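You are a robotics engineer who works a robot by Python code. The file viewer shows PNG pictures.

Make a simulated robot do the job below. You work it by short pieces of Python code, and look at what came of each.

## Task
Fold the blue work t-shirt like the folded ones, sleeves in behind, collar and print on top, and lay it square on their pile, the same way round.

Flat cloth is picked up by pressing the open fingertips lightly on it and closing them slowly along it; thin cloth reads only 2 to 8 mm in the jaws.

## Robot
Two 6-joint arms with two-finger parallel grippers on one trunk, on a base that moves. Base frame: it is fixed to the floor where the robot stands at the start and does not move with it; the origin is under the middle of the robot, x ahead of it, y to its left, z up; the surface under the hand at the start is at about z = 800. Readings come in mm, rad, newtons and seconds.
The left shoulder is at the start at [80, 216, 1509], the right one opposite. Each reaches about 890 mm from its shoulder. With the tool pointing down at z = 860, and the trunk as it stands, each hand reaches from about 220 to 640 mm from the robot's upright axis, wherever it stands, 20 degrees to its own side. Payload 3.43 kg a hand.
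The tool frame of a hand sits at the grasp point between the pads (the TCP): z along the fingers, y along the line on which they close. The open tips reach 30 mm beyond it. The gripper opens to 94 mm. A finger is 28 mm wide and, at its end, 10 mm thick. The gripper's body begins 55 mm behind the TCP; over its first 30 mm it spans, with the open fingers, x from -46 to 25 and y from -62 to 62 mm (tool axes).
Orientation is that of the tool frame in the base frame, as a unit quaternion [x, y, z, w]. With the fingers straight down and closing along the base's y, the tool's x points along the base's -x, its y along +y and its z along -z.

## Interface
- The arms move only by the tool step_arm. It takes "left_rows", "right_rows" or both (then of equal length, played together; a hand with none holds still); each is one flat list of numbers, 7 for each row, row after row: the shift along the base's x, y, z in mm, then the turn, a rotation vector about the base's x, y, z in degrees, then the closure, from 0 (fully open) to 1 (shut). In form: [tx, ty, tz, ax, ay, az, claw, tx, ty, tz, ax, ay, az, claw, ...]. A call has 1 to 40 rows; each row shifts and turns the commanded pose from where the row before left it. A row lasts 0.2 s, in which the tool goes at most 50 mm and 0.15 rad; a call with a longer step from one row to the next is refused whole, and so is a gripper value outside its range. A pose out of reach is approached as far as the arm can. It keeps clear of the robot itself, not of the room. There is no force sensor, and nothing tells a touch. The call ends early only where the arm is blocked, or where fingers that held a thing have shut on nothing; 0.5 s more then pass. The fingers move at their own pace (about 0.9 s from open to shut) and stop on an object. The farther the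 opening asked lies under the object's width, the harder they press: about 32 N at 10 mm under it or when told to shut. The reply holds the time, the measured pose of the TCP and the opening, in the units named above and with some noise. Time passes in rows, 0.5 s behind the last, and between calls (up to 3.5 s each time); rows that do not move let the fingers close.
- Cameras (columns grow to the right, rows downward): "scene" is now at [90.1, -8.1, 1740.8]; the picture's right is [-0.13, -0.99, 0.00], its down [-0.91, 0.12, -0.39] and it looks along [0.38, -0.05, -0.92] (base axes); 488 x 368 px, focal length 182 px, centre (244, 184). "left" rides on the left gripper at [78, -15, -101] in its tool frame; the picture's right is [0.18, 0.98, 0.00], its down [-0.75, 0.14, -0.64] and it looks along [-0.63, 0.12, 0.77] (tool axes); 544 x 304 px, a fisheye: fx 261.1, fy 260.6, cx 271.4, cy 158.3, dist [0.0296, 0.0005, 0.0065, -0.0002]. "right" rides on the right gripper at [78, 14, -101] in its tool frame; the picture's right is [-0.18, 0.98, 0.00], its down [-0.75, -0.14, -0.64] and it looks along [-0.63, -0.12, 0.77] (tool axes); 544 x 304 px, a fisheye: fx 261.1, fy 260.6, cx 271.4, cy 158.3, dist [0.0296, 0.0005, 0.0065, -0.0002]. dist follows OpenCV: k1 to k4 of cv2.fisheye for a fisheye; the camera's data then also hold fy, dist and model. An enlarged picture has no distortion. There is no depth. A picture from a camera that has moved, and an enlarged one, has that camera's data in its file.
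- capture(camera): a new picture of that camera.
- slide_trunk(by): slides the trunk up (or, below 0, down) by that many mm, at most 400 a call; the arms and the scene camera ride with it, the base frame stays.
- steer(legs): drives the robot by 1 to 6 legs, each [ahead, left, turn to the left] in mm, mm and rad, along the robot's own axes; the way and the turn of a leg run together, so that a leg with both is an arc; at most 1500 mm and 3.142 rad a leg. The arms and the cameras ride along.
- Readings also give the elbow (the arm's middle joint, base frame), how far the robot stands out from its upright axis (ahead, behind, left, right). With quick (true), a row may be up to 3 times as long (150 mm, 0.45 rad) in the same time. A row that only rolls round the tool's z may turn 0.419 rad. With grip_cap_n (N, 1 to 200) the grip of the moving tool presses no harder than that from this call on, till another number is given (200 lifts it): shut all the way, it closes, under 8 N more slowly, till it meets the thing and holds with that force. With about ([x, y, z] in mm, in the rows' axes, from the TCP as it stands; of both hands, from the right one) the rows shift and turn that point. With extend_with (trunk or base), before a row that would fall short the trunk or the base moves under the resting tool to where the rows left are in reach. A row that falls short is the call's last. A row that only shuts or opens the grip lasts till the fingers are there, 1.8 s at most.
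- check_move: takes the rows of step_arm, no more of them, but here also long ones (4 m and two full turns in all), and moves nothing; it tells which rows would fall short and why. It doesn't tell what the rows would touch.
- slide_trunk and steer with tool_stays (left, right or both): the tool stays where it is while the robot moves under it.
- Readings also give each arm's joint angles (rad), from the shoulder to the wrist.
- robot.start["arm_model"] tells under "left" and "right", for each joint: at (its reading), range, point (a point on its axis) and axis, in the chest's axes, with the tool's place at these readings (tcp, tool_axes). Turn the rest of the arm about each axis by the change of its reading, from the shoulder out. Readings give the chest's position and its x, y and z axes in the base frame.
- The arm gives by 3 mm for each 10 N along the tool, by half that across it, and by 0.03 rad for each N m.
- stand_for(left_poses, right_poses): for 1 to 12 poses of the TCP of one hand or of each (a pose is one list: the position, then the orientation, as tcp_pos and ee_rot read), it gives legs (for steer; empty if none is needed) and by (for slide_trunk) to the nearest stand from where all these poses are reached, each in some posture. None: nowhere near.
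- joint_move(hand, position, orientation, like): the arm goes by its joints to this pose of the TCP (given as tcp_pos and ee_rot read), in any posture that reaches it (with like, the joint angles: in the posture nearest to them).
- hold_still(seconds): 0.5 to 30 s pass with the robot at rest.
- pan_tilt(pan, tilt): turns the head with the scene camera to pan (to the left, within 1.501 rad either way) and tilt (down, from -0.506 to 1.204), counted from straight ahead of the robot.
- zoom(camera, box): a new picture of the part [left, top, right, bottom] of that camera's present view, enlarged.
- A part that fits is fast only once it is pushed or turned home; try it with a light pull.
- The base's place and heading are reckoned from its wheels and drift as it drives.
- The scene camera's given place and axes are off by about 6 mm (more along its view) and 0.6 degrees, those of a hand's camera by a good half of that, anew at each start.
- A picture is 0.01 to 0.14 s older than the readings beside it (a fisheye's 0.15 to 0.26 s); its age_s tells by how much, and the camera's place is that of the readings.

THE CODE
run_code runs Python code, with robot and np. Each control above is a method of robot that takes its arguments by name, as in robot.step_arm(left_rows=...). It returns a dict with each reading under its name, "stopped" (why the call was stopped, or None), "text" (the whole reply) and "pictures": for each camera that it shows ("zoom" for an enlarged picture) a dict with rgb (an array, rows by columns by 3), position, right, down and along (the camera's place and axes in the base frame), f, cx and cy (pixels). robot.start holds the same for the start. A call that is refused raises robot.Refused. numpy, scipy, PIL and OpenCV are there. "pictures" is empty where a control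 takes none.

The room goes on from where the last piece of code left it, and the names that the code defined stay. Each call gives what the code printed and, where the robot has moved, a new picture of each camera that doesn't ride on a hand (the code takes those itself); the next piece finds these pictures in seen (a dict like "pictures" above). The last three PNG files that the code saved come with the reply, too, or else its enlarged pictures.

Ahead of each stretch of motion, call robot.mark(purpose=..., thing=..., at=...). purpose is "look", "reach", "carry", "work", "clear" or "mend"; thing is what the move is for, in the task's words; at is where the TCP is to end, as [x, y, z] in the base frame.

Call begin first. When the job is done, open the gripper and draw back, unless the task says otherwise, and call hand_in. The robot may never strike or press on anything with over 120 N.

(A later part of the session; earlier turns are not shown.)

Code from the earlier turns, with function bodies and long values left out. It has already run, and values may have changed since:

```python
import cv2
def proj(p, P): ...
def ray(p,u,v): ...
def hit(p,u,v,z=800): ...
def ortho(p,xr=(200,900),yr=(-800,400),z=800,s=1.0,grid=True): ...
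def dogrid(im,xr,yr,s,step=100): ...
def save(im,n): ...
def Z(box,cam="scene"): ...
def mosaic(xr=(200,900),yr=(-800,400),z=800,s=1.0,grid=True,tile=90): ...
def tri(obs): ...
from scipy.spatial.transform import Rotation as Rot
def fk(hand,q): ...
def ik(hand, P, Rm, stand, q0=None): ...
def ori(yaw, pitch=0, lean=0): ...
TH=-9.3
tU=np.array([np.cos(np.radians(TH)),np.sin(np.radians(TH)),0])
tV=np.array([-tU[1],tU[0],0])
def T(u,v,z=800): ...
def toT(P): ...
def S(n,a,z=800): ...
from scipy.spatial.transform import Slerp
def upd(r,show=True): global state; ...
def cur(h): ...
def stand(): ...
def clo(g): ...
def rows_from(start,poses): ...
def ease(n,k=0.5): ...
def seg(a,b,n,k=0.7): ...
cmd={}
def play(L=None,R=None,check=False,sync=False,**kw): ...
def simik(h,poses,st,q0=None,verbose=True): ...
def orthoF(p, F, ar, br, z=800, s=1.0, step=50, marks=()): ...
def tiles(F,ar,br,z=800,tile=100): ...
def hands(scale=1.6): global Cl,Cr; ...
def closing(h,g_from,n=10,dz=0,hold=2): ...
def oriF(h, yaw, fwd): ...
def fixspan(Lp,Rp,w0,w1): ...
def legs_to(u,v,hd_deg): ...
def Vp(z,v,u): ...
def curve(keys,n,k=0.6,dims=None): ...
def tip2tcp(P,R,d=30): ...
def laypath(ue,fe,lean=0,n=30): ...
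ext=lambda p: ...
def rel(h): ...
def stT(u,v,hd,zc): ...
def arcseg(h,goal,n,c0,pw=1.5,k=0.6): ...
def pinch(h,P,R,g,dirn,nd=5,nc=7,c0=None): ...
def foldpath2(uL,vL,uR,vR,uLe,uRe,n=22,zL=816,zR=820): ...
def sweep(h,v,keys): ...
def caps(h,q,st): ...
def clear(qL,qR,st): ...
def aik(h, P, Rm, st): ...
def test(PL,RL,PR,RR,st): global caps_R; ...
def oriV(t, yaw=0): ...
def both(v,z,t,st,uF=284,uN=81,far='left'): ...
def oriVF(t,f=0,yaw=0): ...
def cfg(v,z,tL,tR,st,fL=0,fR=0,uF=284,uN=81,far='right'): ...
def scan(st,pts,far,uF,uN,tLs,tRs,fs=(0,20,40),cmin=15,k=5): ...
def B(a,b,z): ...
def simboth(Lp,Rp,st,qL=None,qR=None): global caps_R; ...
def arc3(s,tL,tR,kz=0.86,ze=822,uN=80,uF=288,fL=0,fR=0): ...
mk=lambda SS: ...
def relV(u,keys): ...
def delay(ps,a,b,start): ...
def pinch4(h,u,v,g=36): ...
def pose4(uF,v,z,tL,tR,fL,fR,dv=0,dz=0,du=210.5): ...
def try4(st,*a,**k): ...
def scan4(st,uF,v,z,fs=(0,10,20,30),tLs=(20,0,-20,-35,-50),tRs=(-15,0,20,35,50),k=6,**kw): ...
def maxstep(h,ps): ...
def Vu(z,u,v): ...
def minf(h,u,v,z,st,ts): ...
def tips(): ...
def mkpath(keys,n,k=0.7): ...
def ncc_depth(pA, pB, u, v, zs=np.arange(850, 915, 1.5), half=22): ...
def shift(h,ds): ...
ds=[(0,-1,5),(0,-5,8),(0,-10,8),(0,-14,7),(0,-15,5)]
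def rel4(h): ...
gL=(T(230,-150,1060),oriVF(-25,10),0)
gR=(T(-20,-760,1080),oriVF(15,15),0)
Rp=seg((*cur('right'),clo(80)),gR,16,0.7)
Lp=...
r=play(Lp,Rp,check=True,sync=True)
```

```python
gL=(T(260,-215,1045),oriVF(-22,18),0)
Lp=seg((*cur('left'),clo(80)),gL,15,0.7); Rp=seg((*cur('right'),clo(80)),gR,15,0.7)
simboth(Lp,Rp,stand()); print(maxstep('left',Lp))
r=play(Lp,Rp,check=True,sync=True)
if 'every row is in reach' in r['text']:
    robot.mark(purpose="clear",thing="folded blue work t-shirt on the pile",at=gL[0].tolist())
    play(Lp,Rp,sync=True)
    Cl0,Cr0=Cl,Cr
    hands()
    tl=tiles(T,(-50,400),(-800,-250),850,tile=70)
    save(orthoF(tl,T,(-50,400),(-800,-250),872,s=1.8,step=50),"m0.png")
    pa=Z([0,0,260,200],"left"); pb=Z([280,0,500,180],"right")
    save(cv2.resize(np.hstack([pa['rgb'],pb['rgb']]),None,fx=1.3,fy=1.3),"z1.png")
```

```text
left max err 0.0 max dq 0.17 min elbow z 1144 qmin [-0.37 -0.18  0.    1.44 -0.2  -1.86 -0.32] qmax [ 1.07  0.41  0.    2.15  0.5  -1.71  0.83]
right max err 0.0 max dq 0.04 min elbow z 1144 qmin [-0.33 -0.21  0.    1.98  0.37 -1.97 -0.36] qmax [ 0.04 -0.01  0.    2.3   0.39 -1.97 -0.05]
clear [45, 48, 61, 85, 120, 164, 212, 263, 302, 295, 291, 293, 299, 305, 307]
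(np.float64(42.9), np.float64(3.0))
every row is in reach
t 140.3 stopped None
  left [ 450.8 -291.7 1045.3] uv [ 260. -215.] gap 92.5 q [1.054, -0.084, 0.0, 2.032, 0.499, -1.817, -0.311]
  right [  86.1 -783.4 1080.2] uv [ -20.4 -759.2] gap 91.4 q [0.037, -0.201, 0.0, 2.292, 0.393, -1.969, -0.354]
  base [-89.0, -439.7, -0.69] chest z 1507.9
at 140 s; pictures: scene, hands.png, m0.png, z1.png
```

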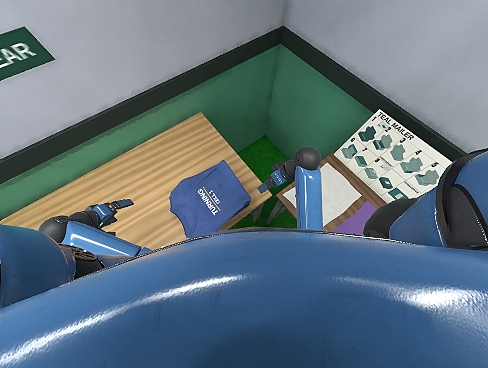

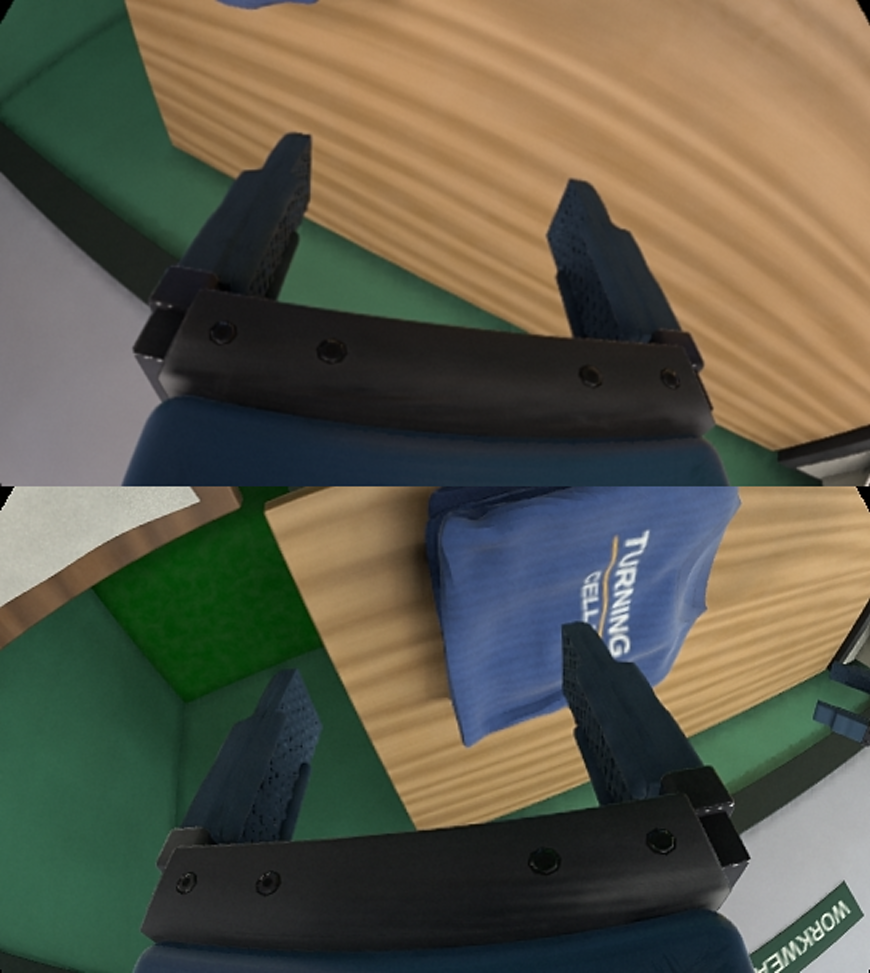

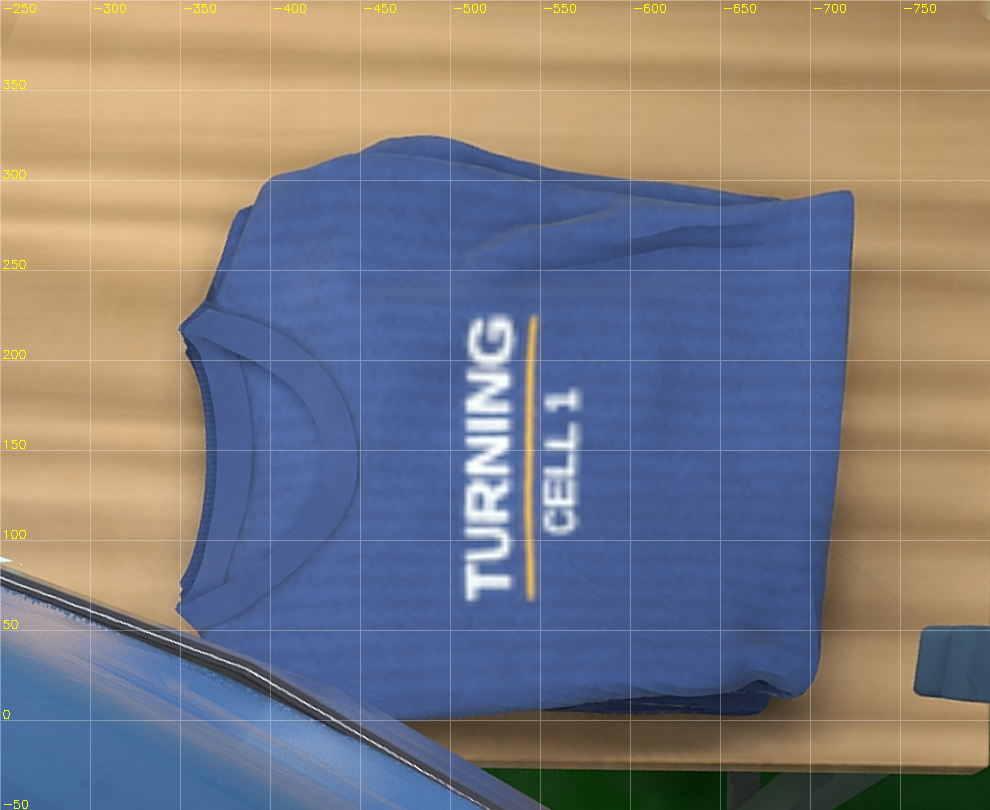

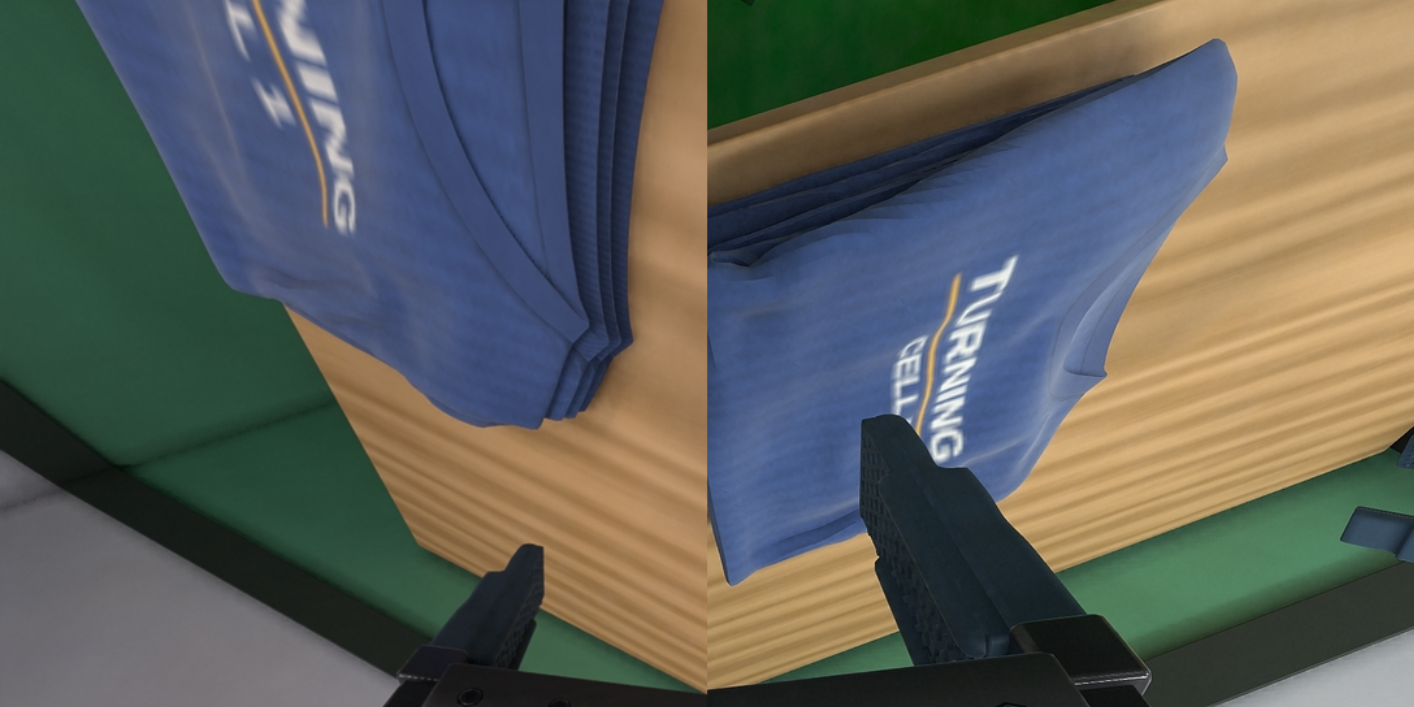

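```python
pS=Z([160,155,265,240]); pL=Z([60,0,260,110],"left"); pR=Z([250,0,480,180],"right"); pR2=Z([300,0,470,80],"right")
ims=[np.hstack([orthoF(p,T,(-30,350),(-620,-310),z,s=1.2,step=50) for p in (pS,pL,Cl0,[Cr,pR])]) for z in (865,890)]
save(np.vstack(ims),"h.png")
save(cv2.resize(pS['rgb'],None,fx=2,fy=2,interpolation=cv2.INTER_CUBIC),"z2.png")
save(cv2.resize(np.hstack([pL['rgb'],pR2['rgb']]),None,fx=1.3,fy=1.3),"z1.png")
for p in (pS,pL,Cl0,Cr0,Cr): print(toT(p['position']).round(),round(p['position'][2]))
```

```text
[-180. -499.] 1740
[ 155. -202.] 1118
[ 174. -703.] 1128
[ -25. -691.] 1138
[-121. -765.] 1159
at 140 s; pictures: h.png, z2.png, z1.png
```

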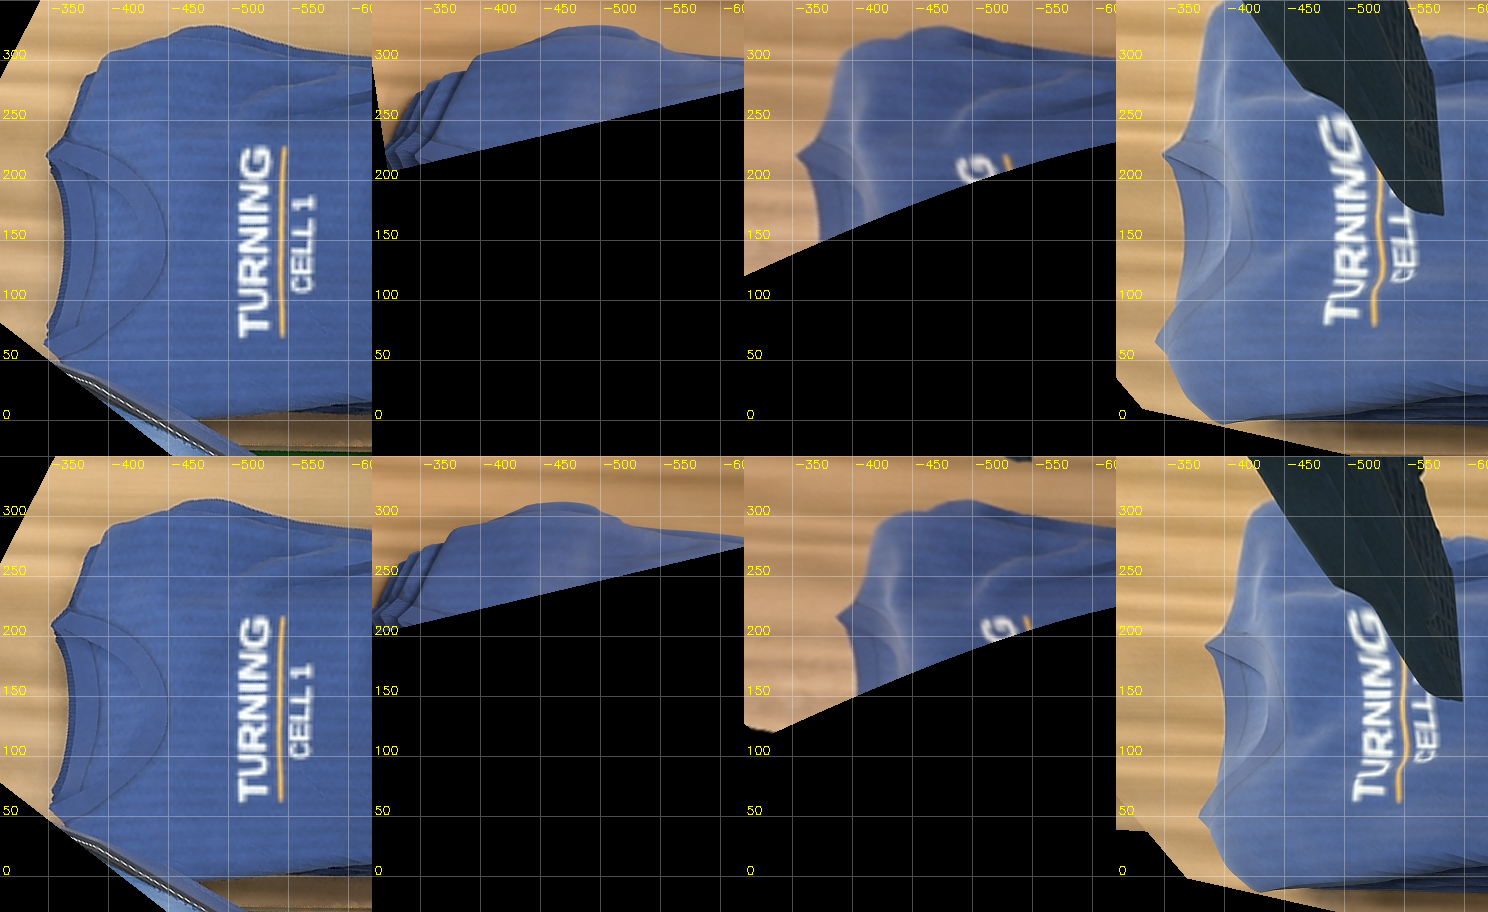

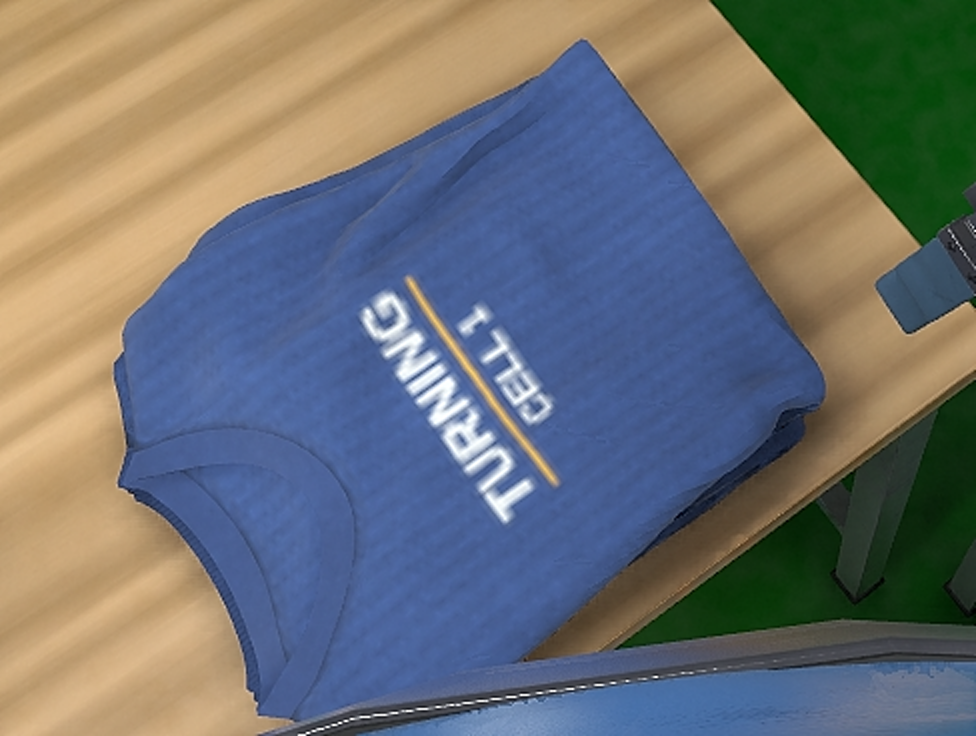

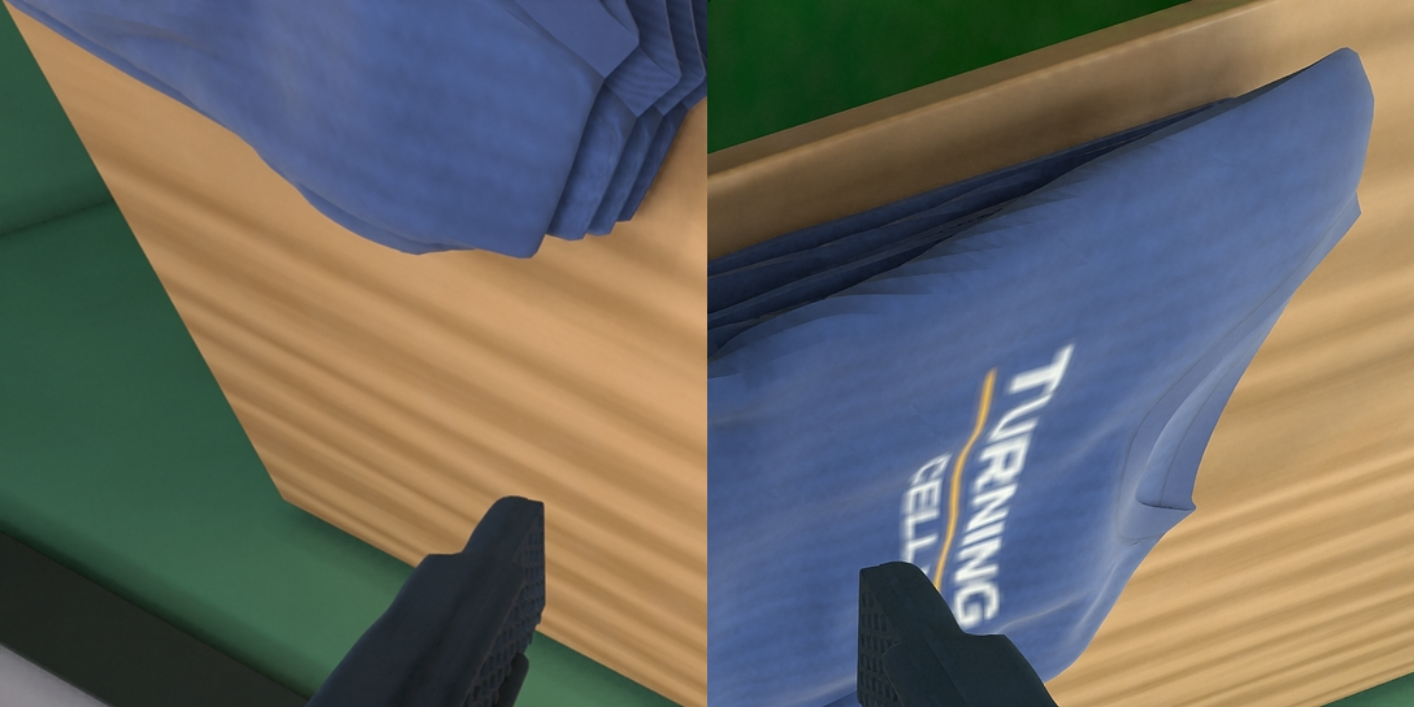

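```python
R0_=oriVF(0)
for ub,vb,hd in [(-255,-452,-30),(-300,-400,-30),(-320,-350,-30),(-300,-330,-30),(-330,-380,-25),(-290,-300,-30)]:
    st=stT(ub,vb,hd,1508); out=[]
    for uL_,uR_,z in [(355,-35,960),(355,-35,882),(312,3,882)]:
        e,c,qL,qR,elL,elR=test(T(uL_,-485,z),R0_,T(uR_,-455,z),R0_,st); out.append((round(e,1),round(c),round(qL[3],2),round(qR[0],2),round(qR[1],2)))
    print(ub,vb,hd,out)
sL=(*cur('left'),0); sR=(*cur('right'),0)
Lp=[(T(355,-485,960),R0_,.4),(T(355,-485,882),R0_,.4),(T(312,-485,882),R0_,.4)]; Rp=[(T(-35,-455,960),R0_,.4),(T(-35,-455,882),R0_,.4),(T(3,-455,882),R0_,.4)]
r=play(Lp,Rp,check=True,sync=True)
```

```text
-255 -452 -30 [(np.float64(0.0), 21, np.float64(1.33), np.float64(-1.24), np.float64(-0.04)), (np.float64(0.0), 57, np.float64(1.02), np.float64(-1.24), np.float64(-0.03)), (np.float64(0.0), 14, np.float64(1.21), np.float64(-1.17), np.float64(0.06))]
-300 -400 -30 [(np.float64(0.0), 47, np.float64(1.0), np.float64(-1.04), np.float64(-0.02)), (np.float64(0.0), 121, np.float64(0.48), np.float64(-1.04), np.float64(-0.01)), (np.float64(0.0), 42, np.float64(0.87), np.float64(-0.99), np.float64(0.09))]
-320 -350 -30 [(np.float64(0.0), 86, np.float64(0.66), np.float64(-0.88), np.float64(-0.03)), (np.float64(20.8), 143, np.float64(0.22), np.float64(-0.88), np.float64(-0.02)), (np.float64(0.0), 82, np.float64(0.4), np.float64(-0.85), np.float64(0.09))]
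-300 -330 -30 [(np.float64(0.0), 93, np.float64(0.73), np.float64(-0.85), np.float64(-0.1)), (np.float64(16.5), 153, np.float64(0.22), np.float64(-0.85), np.float64(-0.09)), (np.float64(0.0), 83, np.float64(0.51), np.float64(-0.81), np.float64(0.02))]
-330 -380 -25 [(np.float64(0.0), 95, np.float64(0.46), np.float64(-0.89), np.float64(-0.02)), (np.float64(29.4), 132, np.float64(0.22), np.float64(-0.89), np.float64(-0.0)), (np.float64(5.6), 87, np.float64(0.22), np.float64(-0.85), np.float64(0.09))]
-290 -300 -30 [(np.float64(0.0), 114, np.float64(0.64), np.float64(-0.76), np.float64(-0.15)), (np.float64(21.8), 158, np.float64(0.22), np.float64(-0.76), np.float64(-0.14)), (np.float64(0.3), 110, np.float64(0.22), np.float64(-0.74), np.float64(-0.03))]
right hand would fall short: row 1, 2, 3 (row 1: the arm would meet the robot's body; short by 60.0 mm and 0.07 rad; no clear posture reaches the last pose from here; it does with the base 0.0 mm ahead and 100.0 to the left; it does with the tool turned by [0.262, -0.035, 0.0] rad about the base axes; with extend_with the robot looks for a place from which the rows are in reach)
at 140 s; pictures: scene
```

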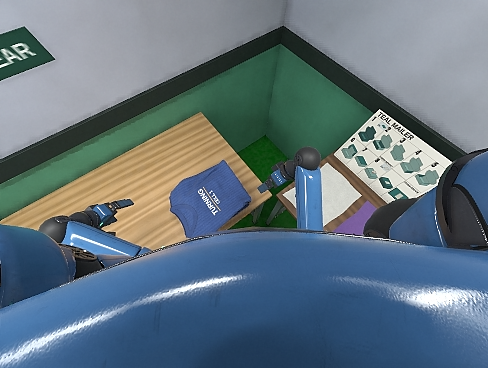

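```python
robot.mark(purpose="reach",thing="sides of the folded blue work t-shirt, to square it on the pile",at=T(355,-485,882).tolist())
upd(robot.steer(legs=legs_to(-270,-350,TH-29))); cmd.clear()
tl=tiles(T,(-50,400),(-800,-250),850,tile=70)
save(orthoF(tl,T,(-50,400),(-800,-250),868,s=1.8,step=50),"m0.png")
save(orthoF(tl,T,(-50,400),(-860,-250),800,s=1.3,step=50),"m1.png")
cL,cR=clo(52),clo(60)
def via(h,keys,n):
    P0,Rr=cur(h); K=curve([np.r_[toT(P0),P0[2]]]+keys,n,0.7,dims=3)
    sl=Slerp([0,1],Rot.from_matrix([Rr,R0_])); out=[]
    for (u,v,z),s in zip(K,ease(n,0.7)):
        out.append((T(u,v,z),sl(float(np.clip(s/0.85,0,1))).as_matrix(),cL if h=='left' else cR))
    return out
Lp=via('left',[(335,-380,1000),(356,-478,935),(357,-485,884)],16); Rp=via('right',[(-38,-520,1000),(-36,-460,935),(-35,-455,884)],16)
Lq=[(T(u,-485,884),R0_,cL) for u in (350,340,328,318,313)]; Rq=[(T(u,-455,884),R0_,cR) for u in (-29,-20,-10,-2,2)]
simboth(Lp+Lq,Rp+Rq,stand()); print(maxstep('left',Lp),maxstep('right',Rp))
r=play(Lp+Lq,Rp+Rq,check=True,sync=True)
```

```text
t 142.2 stopped None
  left [ 442.8 -180.4 1044.7] uv [ 234.1 -106.5] gap 92.5 q [1.054, -0.084, 0.0, 2.03, 0.497, -1.815, -0.312]
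  right [  88.  -679.7 1080.8] uv [ -35.3 -656.5] gap 91.4 q [0.037, -0.201, 0.0, 2.292, 0.393, -1.97, -0.354]
  base [-97.6, -340.1, -0.67] chest z 1507.9
left max err 0.0 max dq 0.22 min elbow z 1144 qmin [-0.09 -0.08  0.    0.41 -0.   -1.81 -0.28] qmax [ 1.02  0.72  0.    2.03  0.48 -1.12  0.6 ]
right max err 0.0 max dq 0.11 min elbow z 1144 qmin [-0.93 -0.29  0.    1.56  0.   -1.95 -0.33] qmax [-0.01 -0.05  0.    2.3   0.37 -1.51  0.42]
clear [307, 307, 307, 292, 270, 245, 217, 189, 163, 140, 108, 94, 99, 112, 128, 147, 129, 109, 88, 74, 67]
(np.float64(41.9), np.float64(2.9)) (np.float64(27.5), np.float64(2.2))
every row is in reach
at 142 s; pictures: scene, m0.png, m1.png
```

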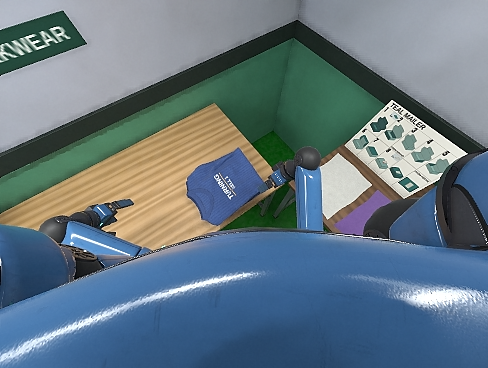

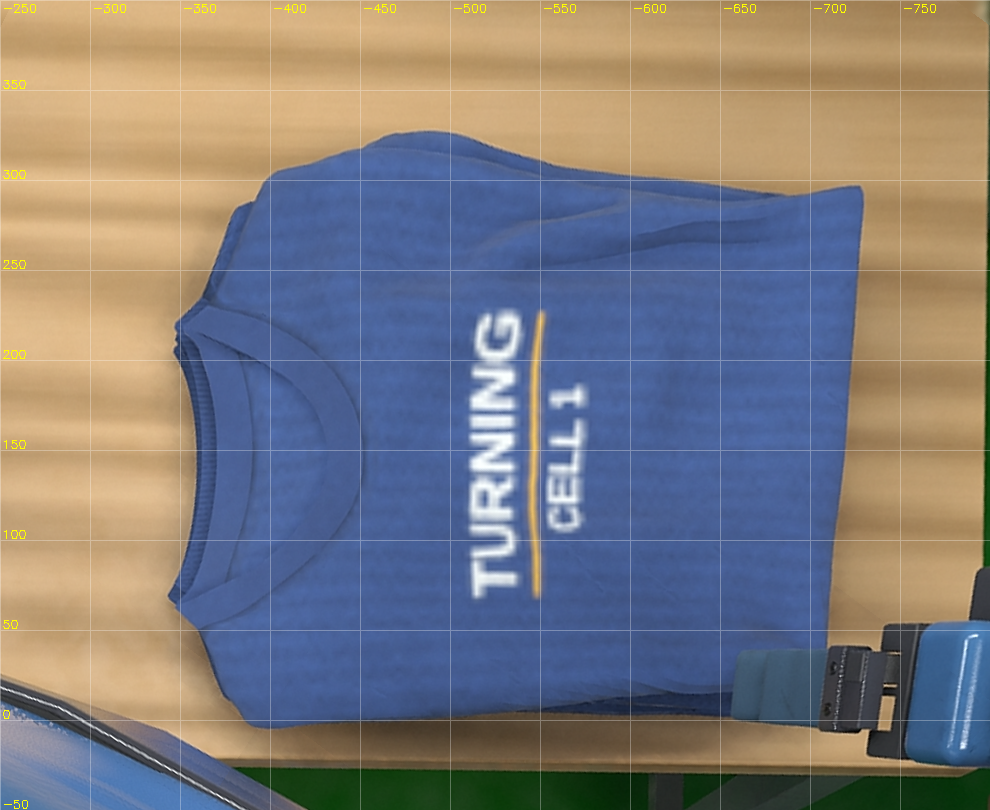

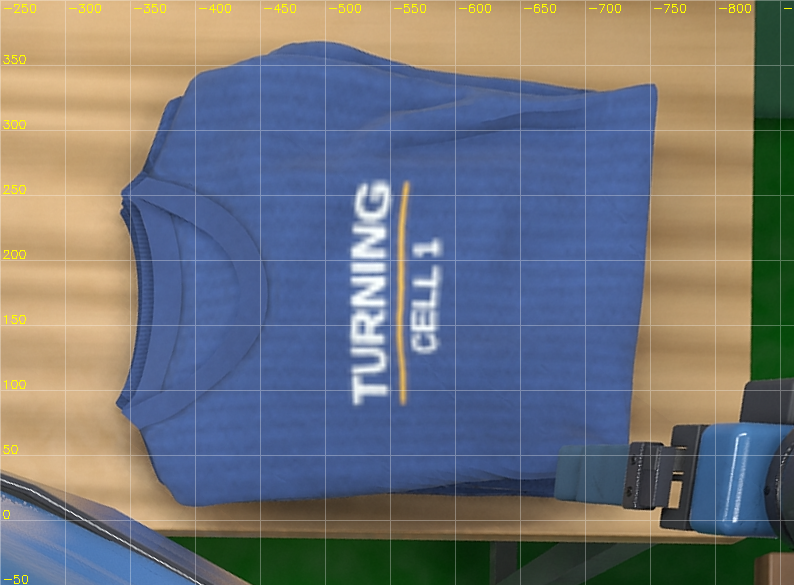

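```python
Rp=via('right',[(-38,-510,1000),(-37,-446,935),(-36,-441,883)],16); Rq=[(T(u,-441,883),R0_,cR) for u in (-30,-21,-11,-2,2)]
r=play(Lp+Lq,Rp+Rq,check=True,sync=True)
if 'every row is in reach' in r['text']:
    play(Lp,Rp,sync=True)
    robot.mark(purpose="work",thing="folded blue work t-shirt: pat its sides square with the pile",at=Lq[-1][0].tolist())
    play(Lq,Rq)
    print([ (cur(h)[0]-cmd[h][0]).round(1) for h in ('left','right')])
    hands()
    p=Z([165,125,295,223]); save(cv2.resize(p['rgb'],None,fx=2,fy=2,interpolation=cv2.INTER_CUBIC),"z2.png")
```

```text
every row is in reach
t 146.6 stopped None
  left [ 502.2 -574.7  884.4] uv [ 356.5 -486. ] gap 52.6 q [-0.054, 0.733, 0.0, 0.38, -0.003, -1.114, 0.56]
  right [ 122.  -468.9  882.3] uv [ -35.8 -443. ] gap 59.4 q [-0.963, -0.131, 0.0, 1.641, 0.002, -1.506, 0.459]
  base [-97.6, -340.5, -0.67] chest z 1507.9
t 148.5 stopped None
  left [ 459.7 -568.3  885.2] uv [ 313.5 -486.5] gap 51.8 q [-0.103, 0.49, 0.0, 0.827, -0.009, -1.312, 0.606]
  right [ 158.7 -475.3  882.3] uv [   1.4 -443.4] gap 59.4 q [-0.913, -0.037, 0.0, 1.545, 0.003, -1.508, 0.407]
  base [-97.6, -340.5, -0.67] chest z 1507.9
[array([ 0.2, -1.6,  1.2]), array([-1. , -2.3, -0.7])]
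at 150 s; pictures: scene, hands.png, z2.png
```

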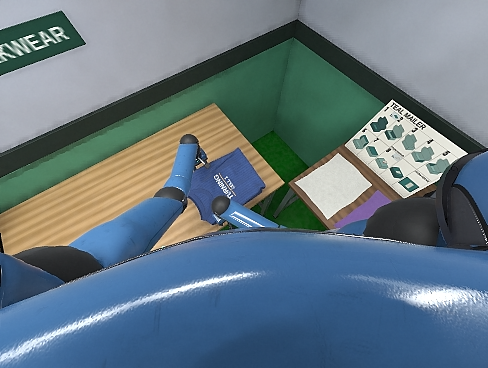

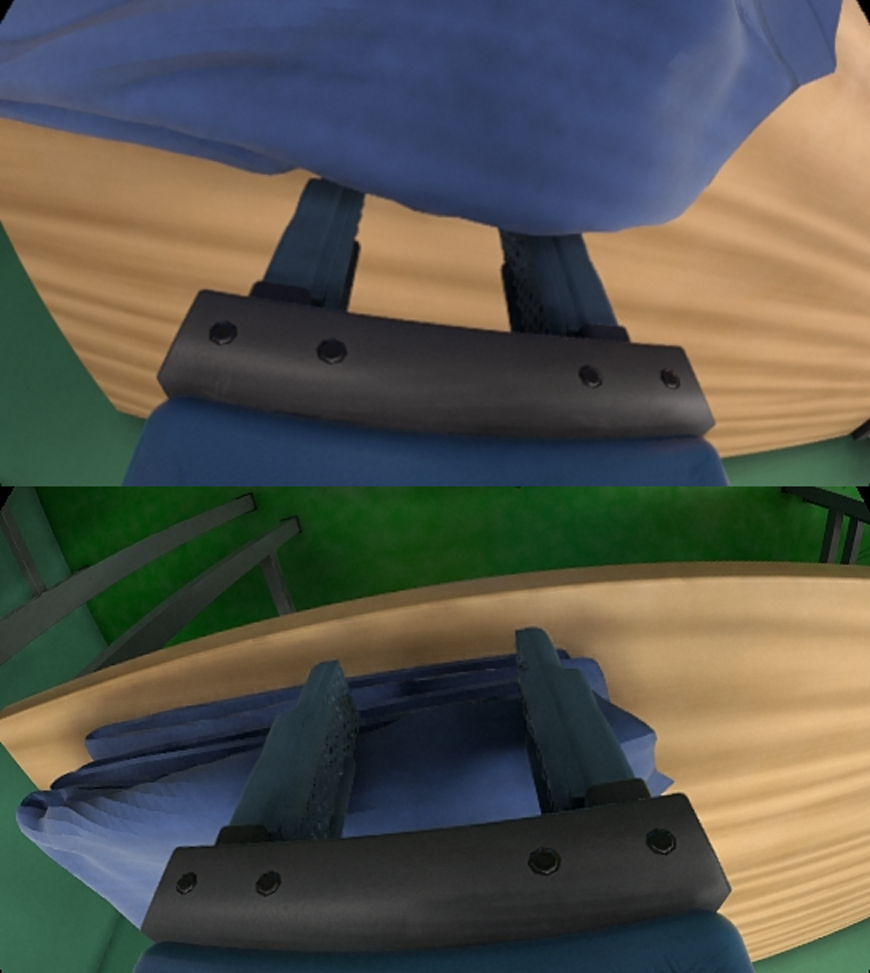

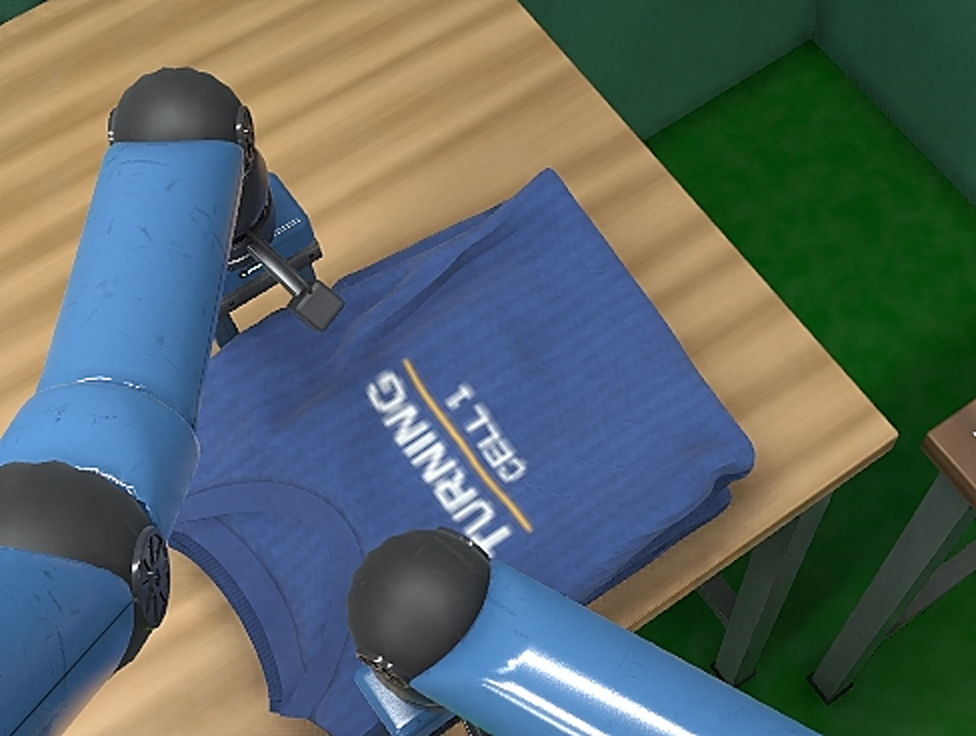

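```python
def via2(h,keys,Rg,n):
    P0,Rr=cmd[h][:2]; K=curve([np.r_[toT(P0),P0[2]]]+keys,n,0.8,dims=3)
    sl=Slerp([0,1],Rot.from_matrix([Rr,Rg])); out=[]; c0=cmd[h][2]
    for (u,v,z),s in zip(K,ease(n,0.8)):
        w=float(np.clip((s-0.2)/0.8,0,1)); out.append((T(u,v,z),sl(w).as_matrix(),c0*(1-min(1,2*w))))
    return out
Lp=via2('left',[(334,-485,889),(346,-478,940),(325,-380,1010),(270,-190,1045)],oriVF(-18,18),18)
Rp=via2('right',[(-17,-441,887),(-34,-446,935),(-38,-520,1005),(-45,-690,1075)],oriVF(15,15),18)
simboth(Lp,Rp,stand()); print(maxstep('left',Lp),maxstep('right',Rp))
r=play(Lp,Rp,check=True)
if 'every row is in reach' in r['text']:
    robot.mark(purpose="clear",thing="folded blue work t-shirt on the pile",at=Lp[-1][0].tolist())
    play(Lp,Rp)
    upd(robot.hold_still(seconds=1.0))
    hands()
    tl=tiles(T,(-50,400),(-800,-250),850,tile=70)
    save(orthoF(tl,T,(-50,400),(-800,-250),872,s=1.8,step=50),"m0.png")
    pa=Z([60,0,260,110],"left"); pb=Z([230,0,470,150],"right")
    save(cv2.resize(np.hstack([pa['rgb'],pb['rgb']]),None,fx=1.3,fy=1.3),"z1.png")
```

```text
left max err 0.0 max dq 0.18 min elbow z 1144 qmin [-0.09 -0.09  0.    0.73 -0.   -1.7  -0.09] qmax [ 0.74  0.56  0.    2.05  0.37 -1.28  0.59]
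right max err 0.0 max dq 0.12 min elbow z 1144 qmin [-0.96 -0.29  0.    1.56  0.   -1.99 -0.44] qmax [ 0.15 -0.05  0.    2.29  0.4  -1.51  0.45]
clear [71, 87, 91, 84, 77, 84, 113, 143, 170, 201, 234, 266, 295, 307, 307, 307, 307, 307]
(np.float64(35.6), np.float64(2.6)) (np.float64(31.2), np.float64(2.1))
every row is in reach
t 155.9 stopped None
  left [ 464.3 -269.6 1045.5] uv [ 269.8 -191. ] gap 92.2 q [0.73, -0.084, 0.0, 2.049, 0.363, -1.698, -0.075]
  right [  72.8 -713.9 1074.6] uv [ -44.8 -692.8] gap 92.5 q [0.161, -0.175, 0.0, 2.251, 0.4, -1.995, -0.452]
  base [-97.6, -340.5, -0.67] chest z 1507.9
t 156.9 stopped None
  left [ 464.4 -269.7 1045.5] uv [ 269.9 -191.1] gap 92.2 q [0.728, -0.084, 0.0, 2.049, 0.363, -1.698, -0.075]
  right [  72.9 -713.7 1074.5] uv [ -44.7 -692.5] gap 92.5 q [0.159, -0.176, 0.0, 2.251, 0.4, -1.995, -0.452]
  base [-97.6, -340.5, -0.67] chest z 1507.9
at 157 s; pictures: scene, hands.png, m0.png, z1.png
```

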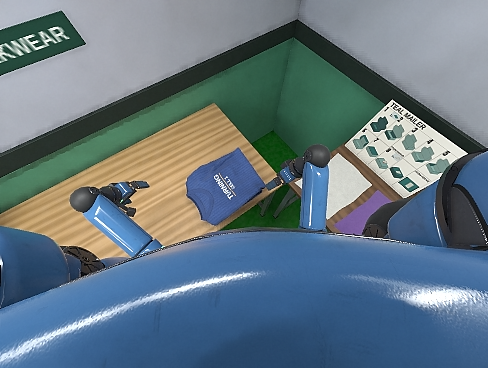

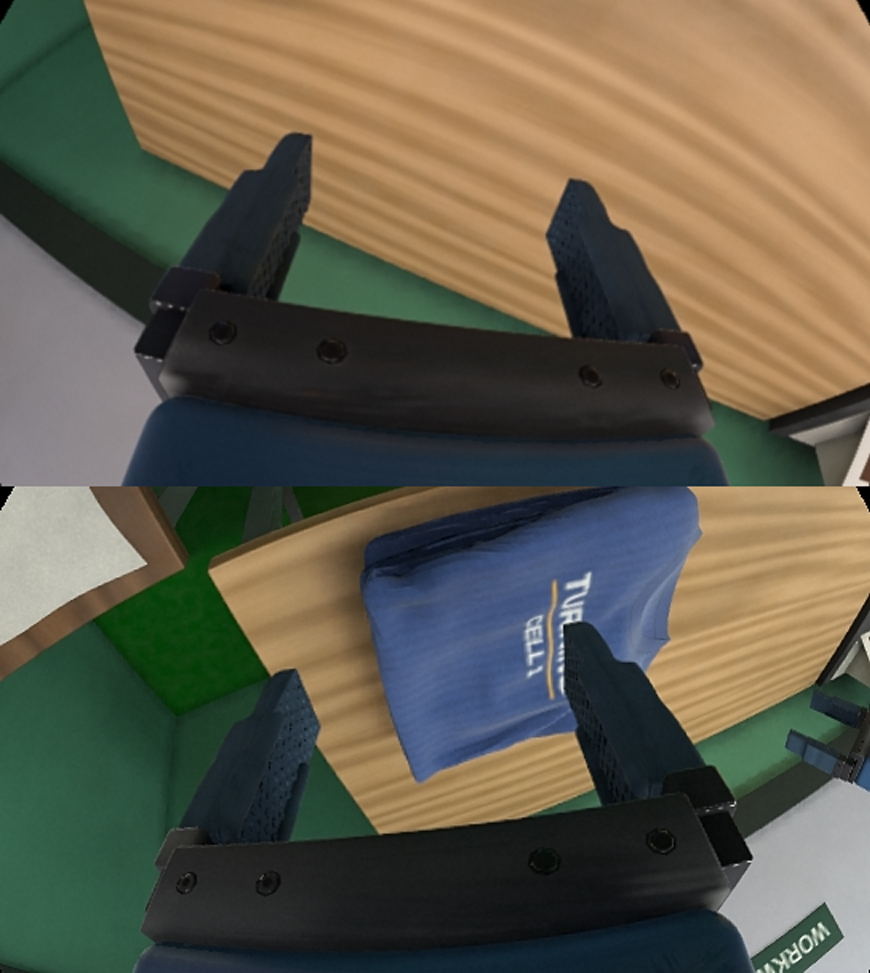

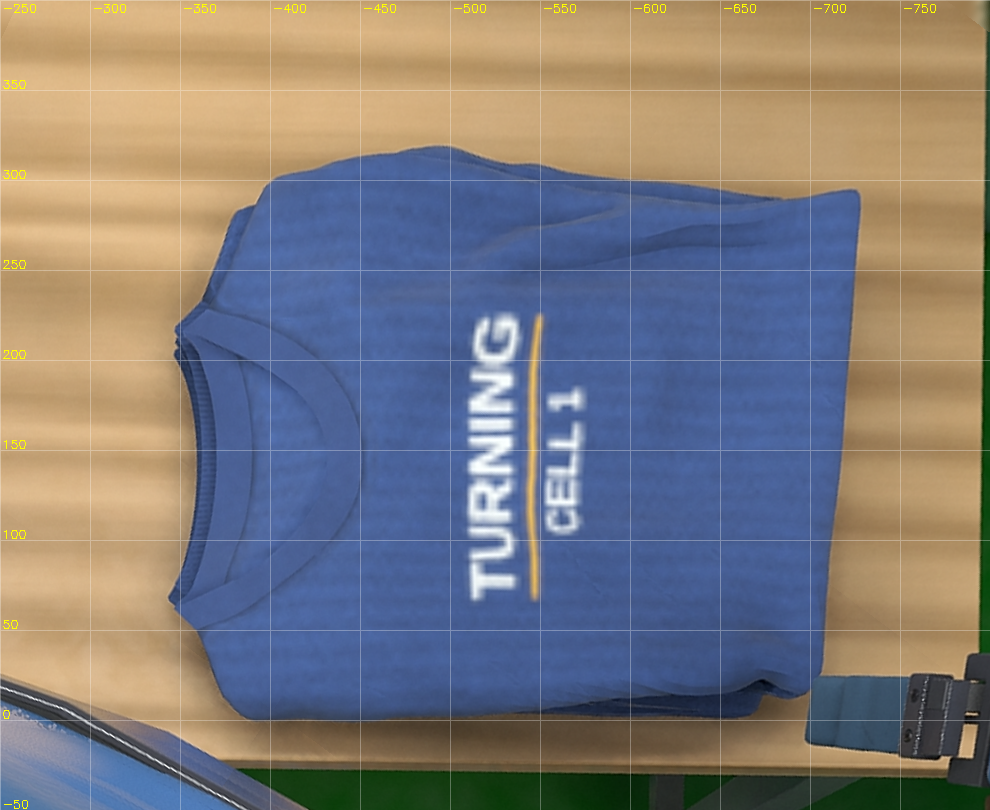

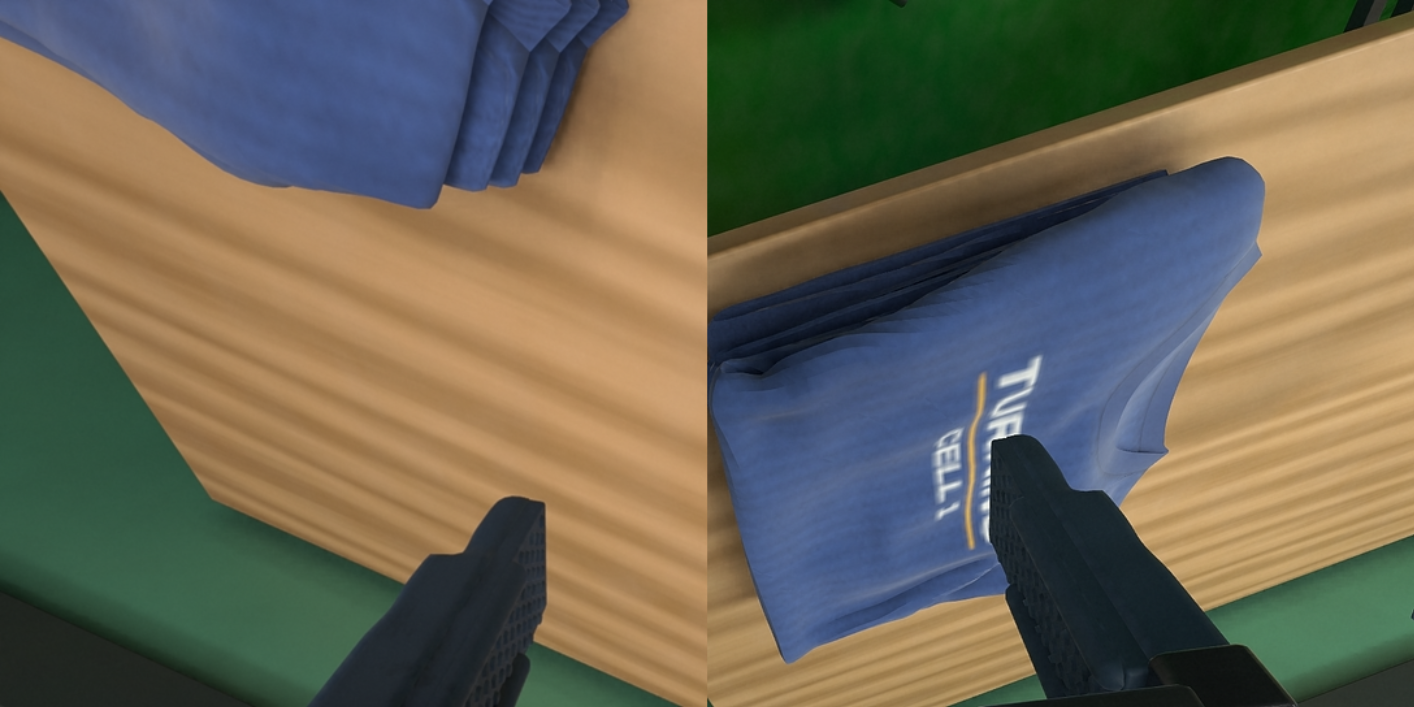

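Request:
hand_in()

```text
Handed in.
```

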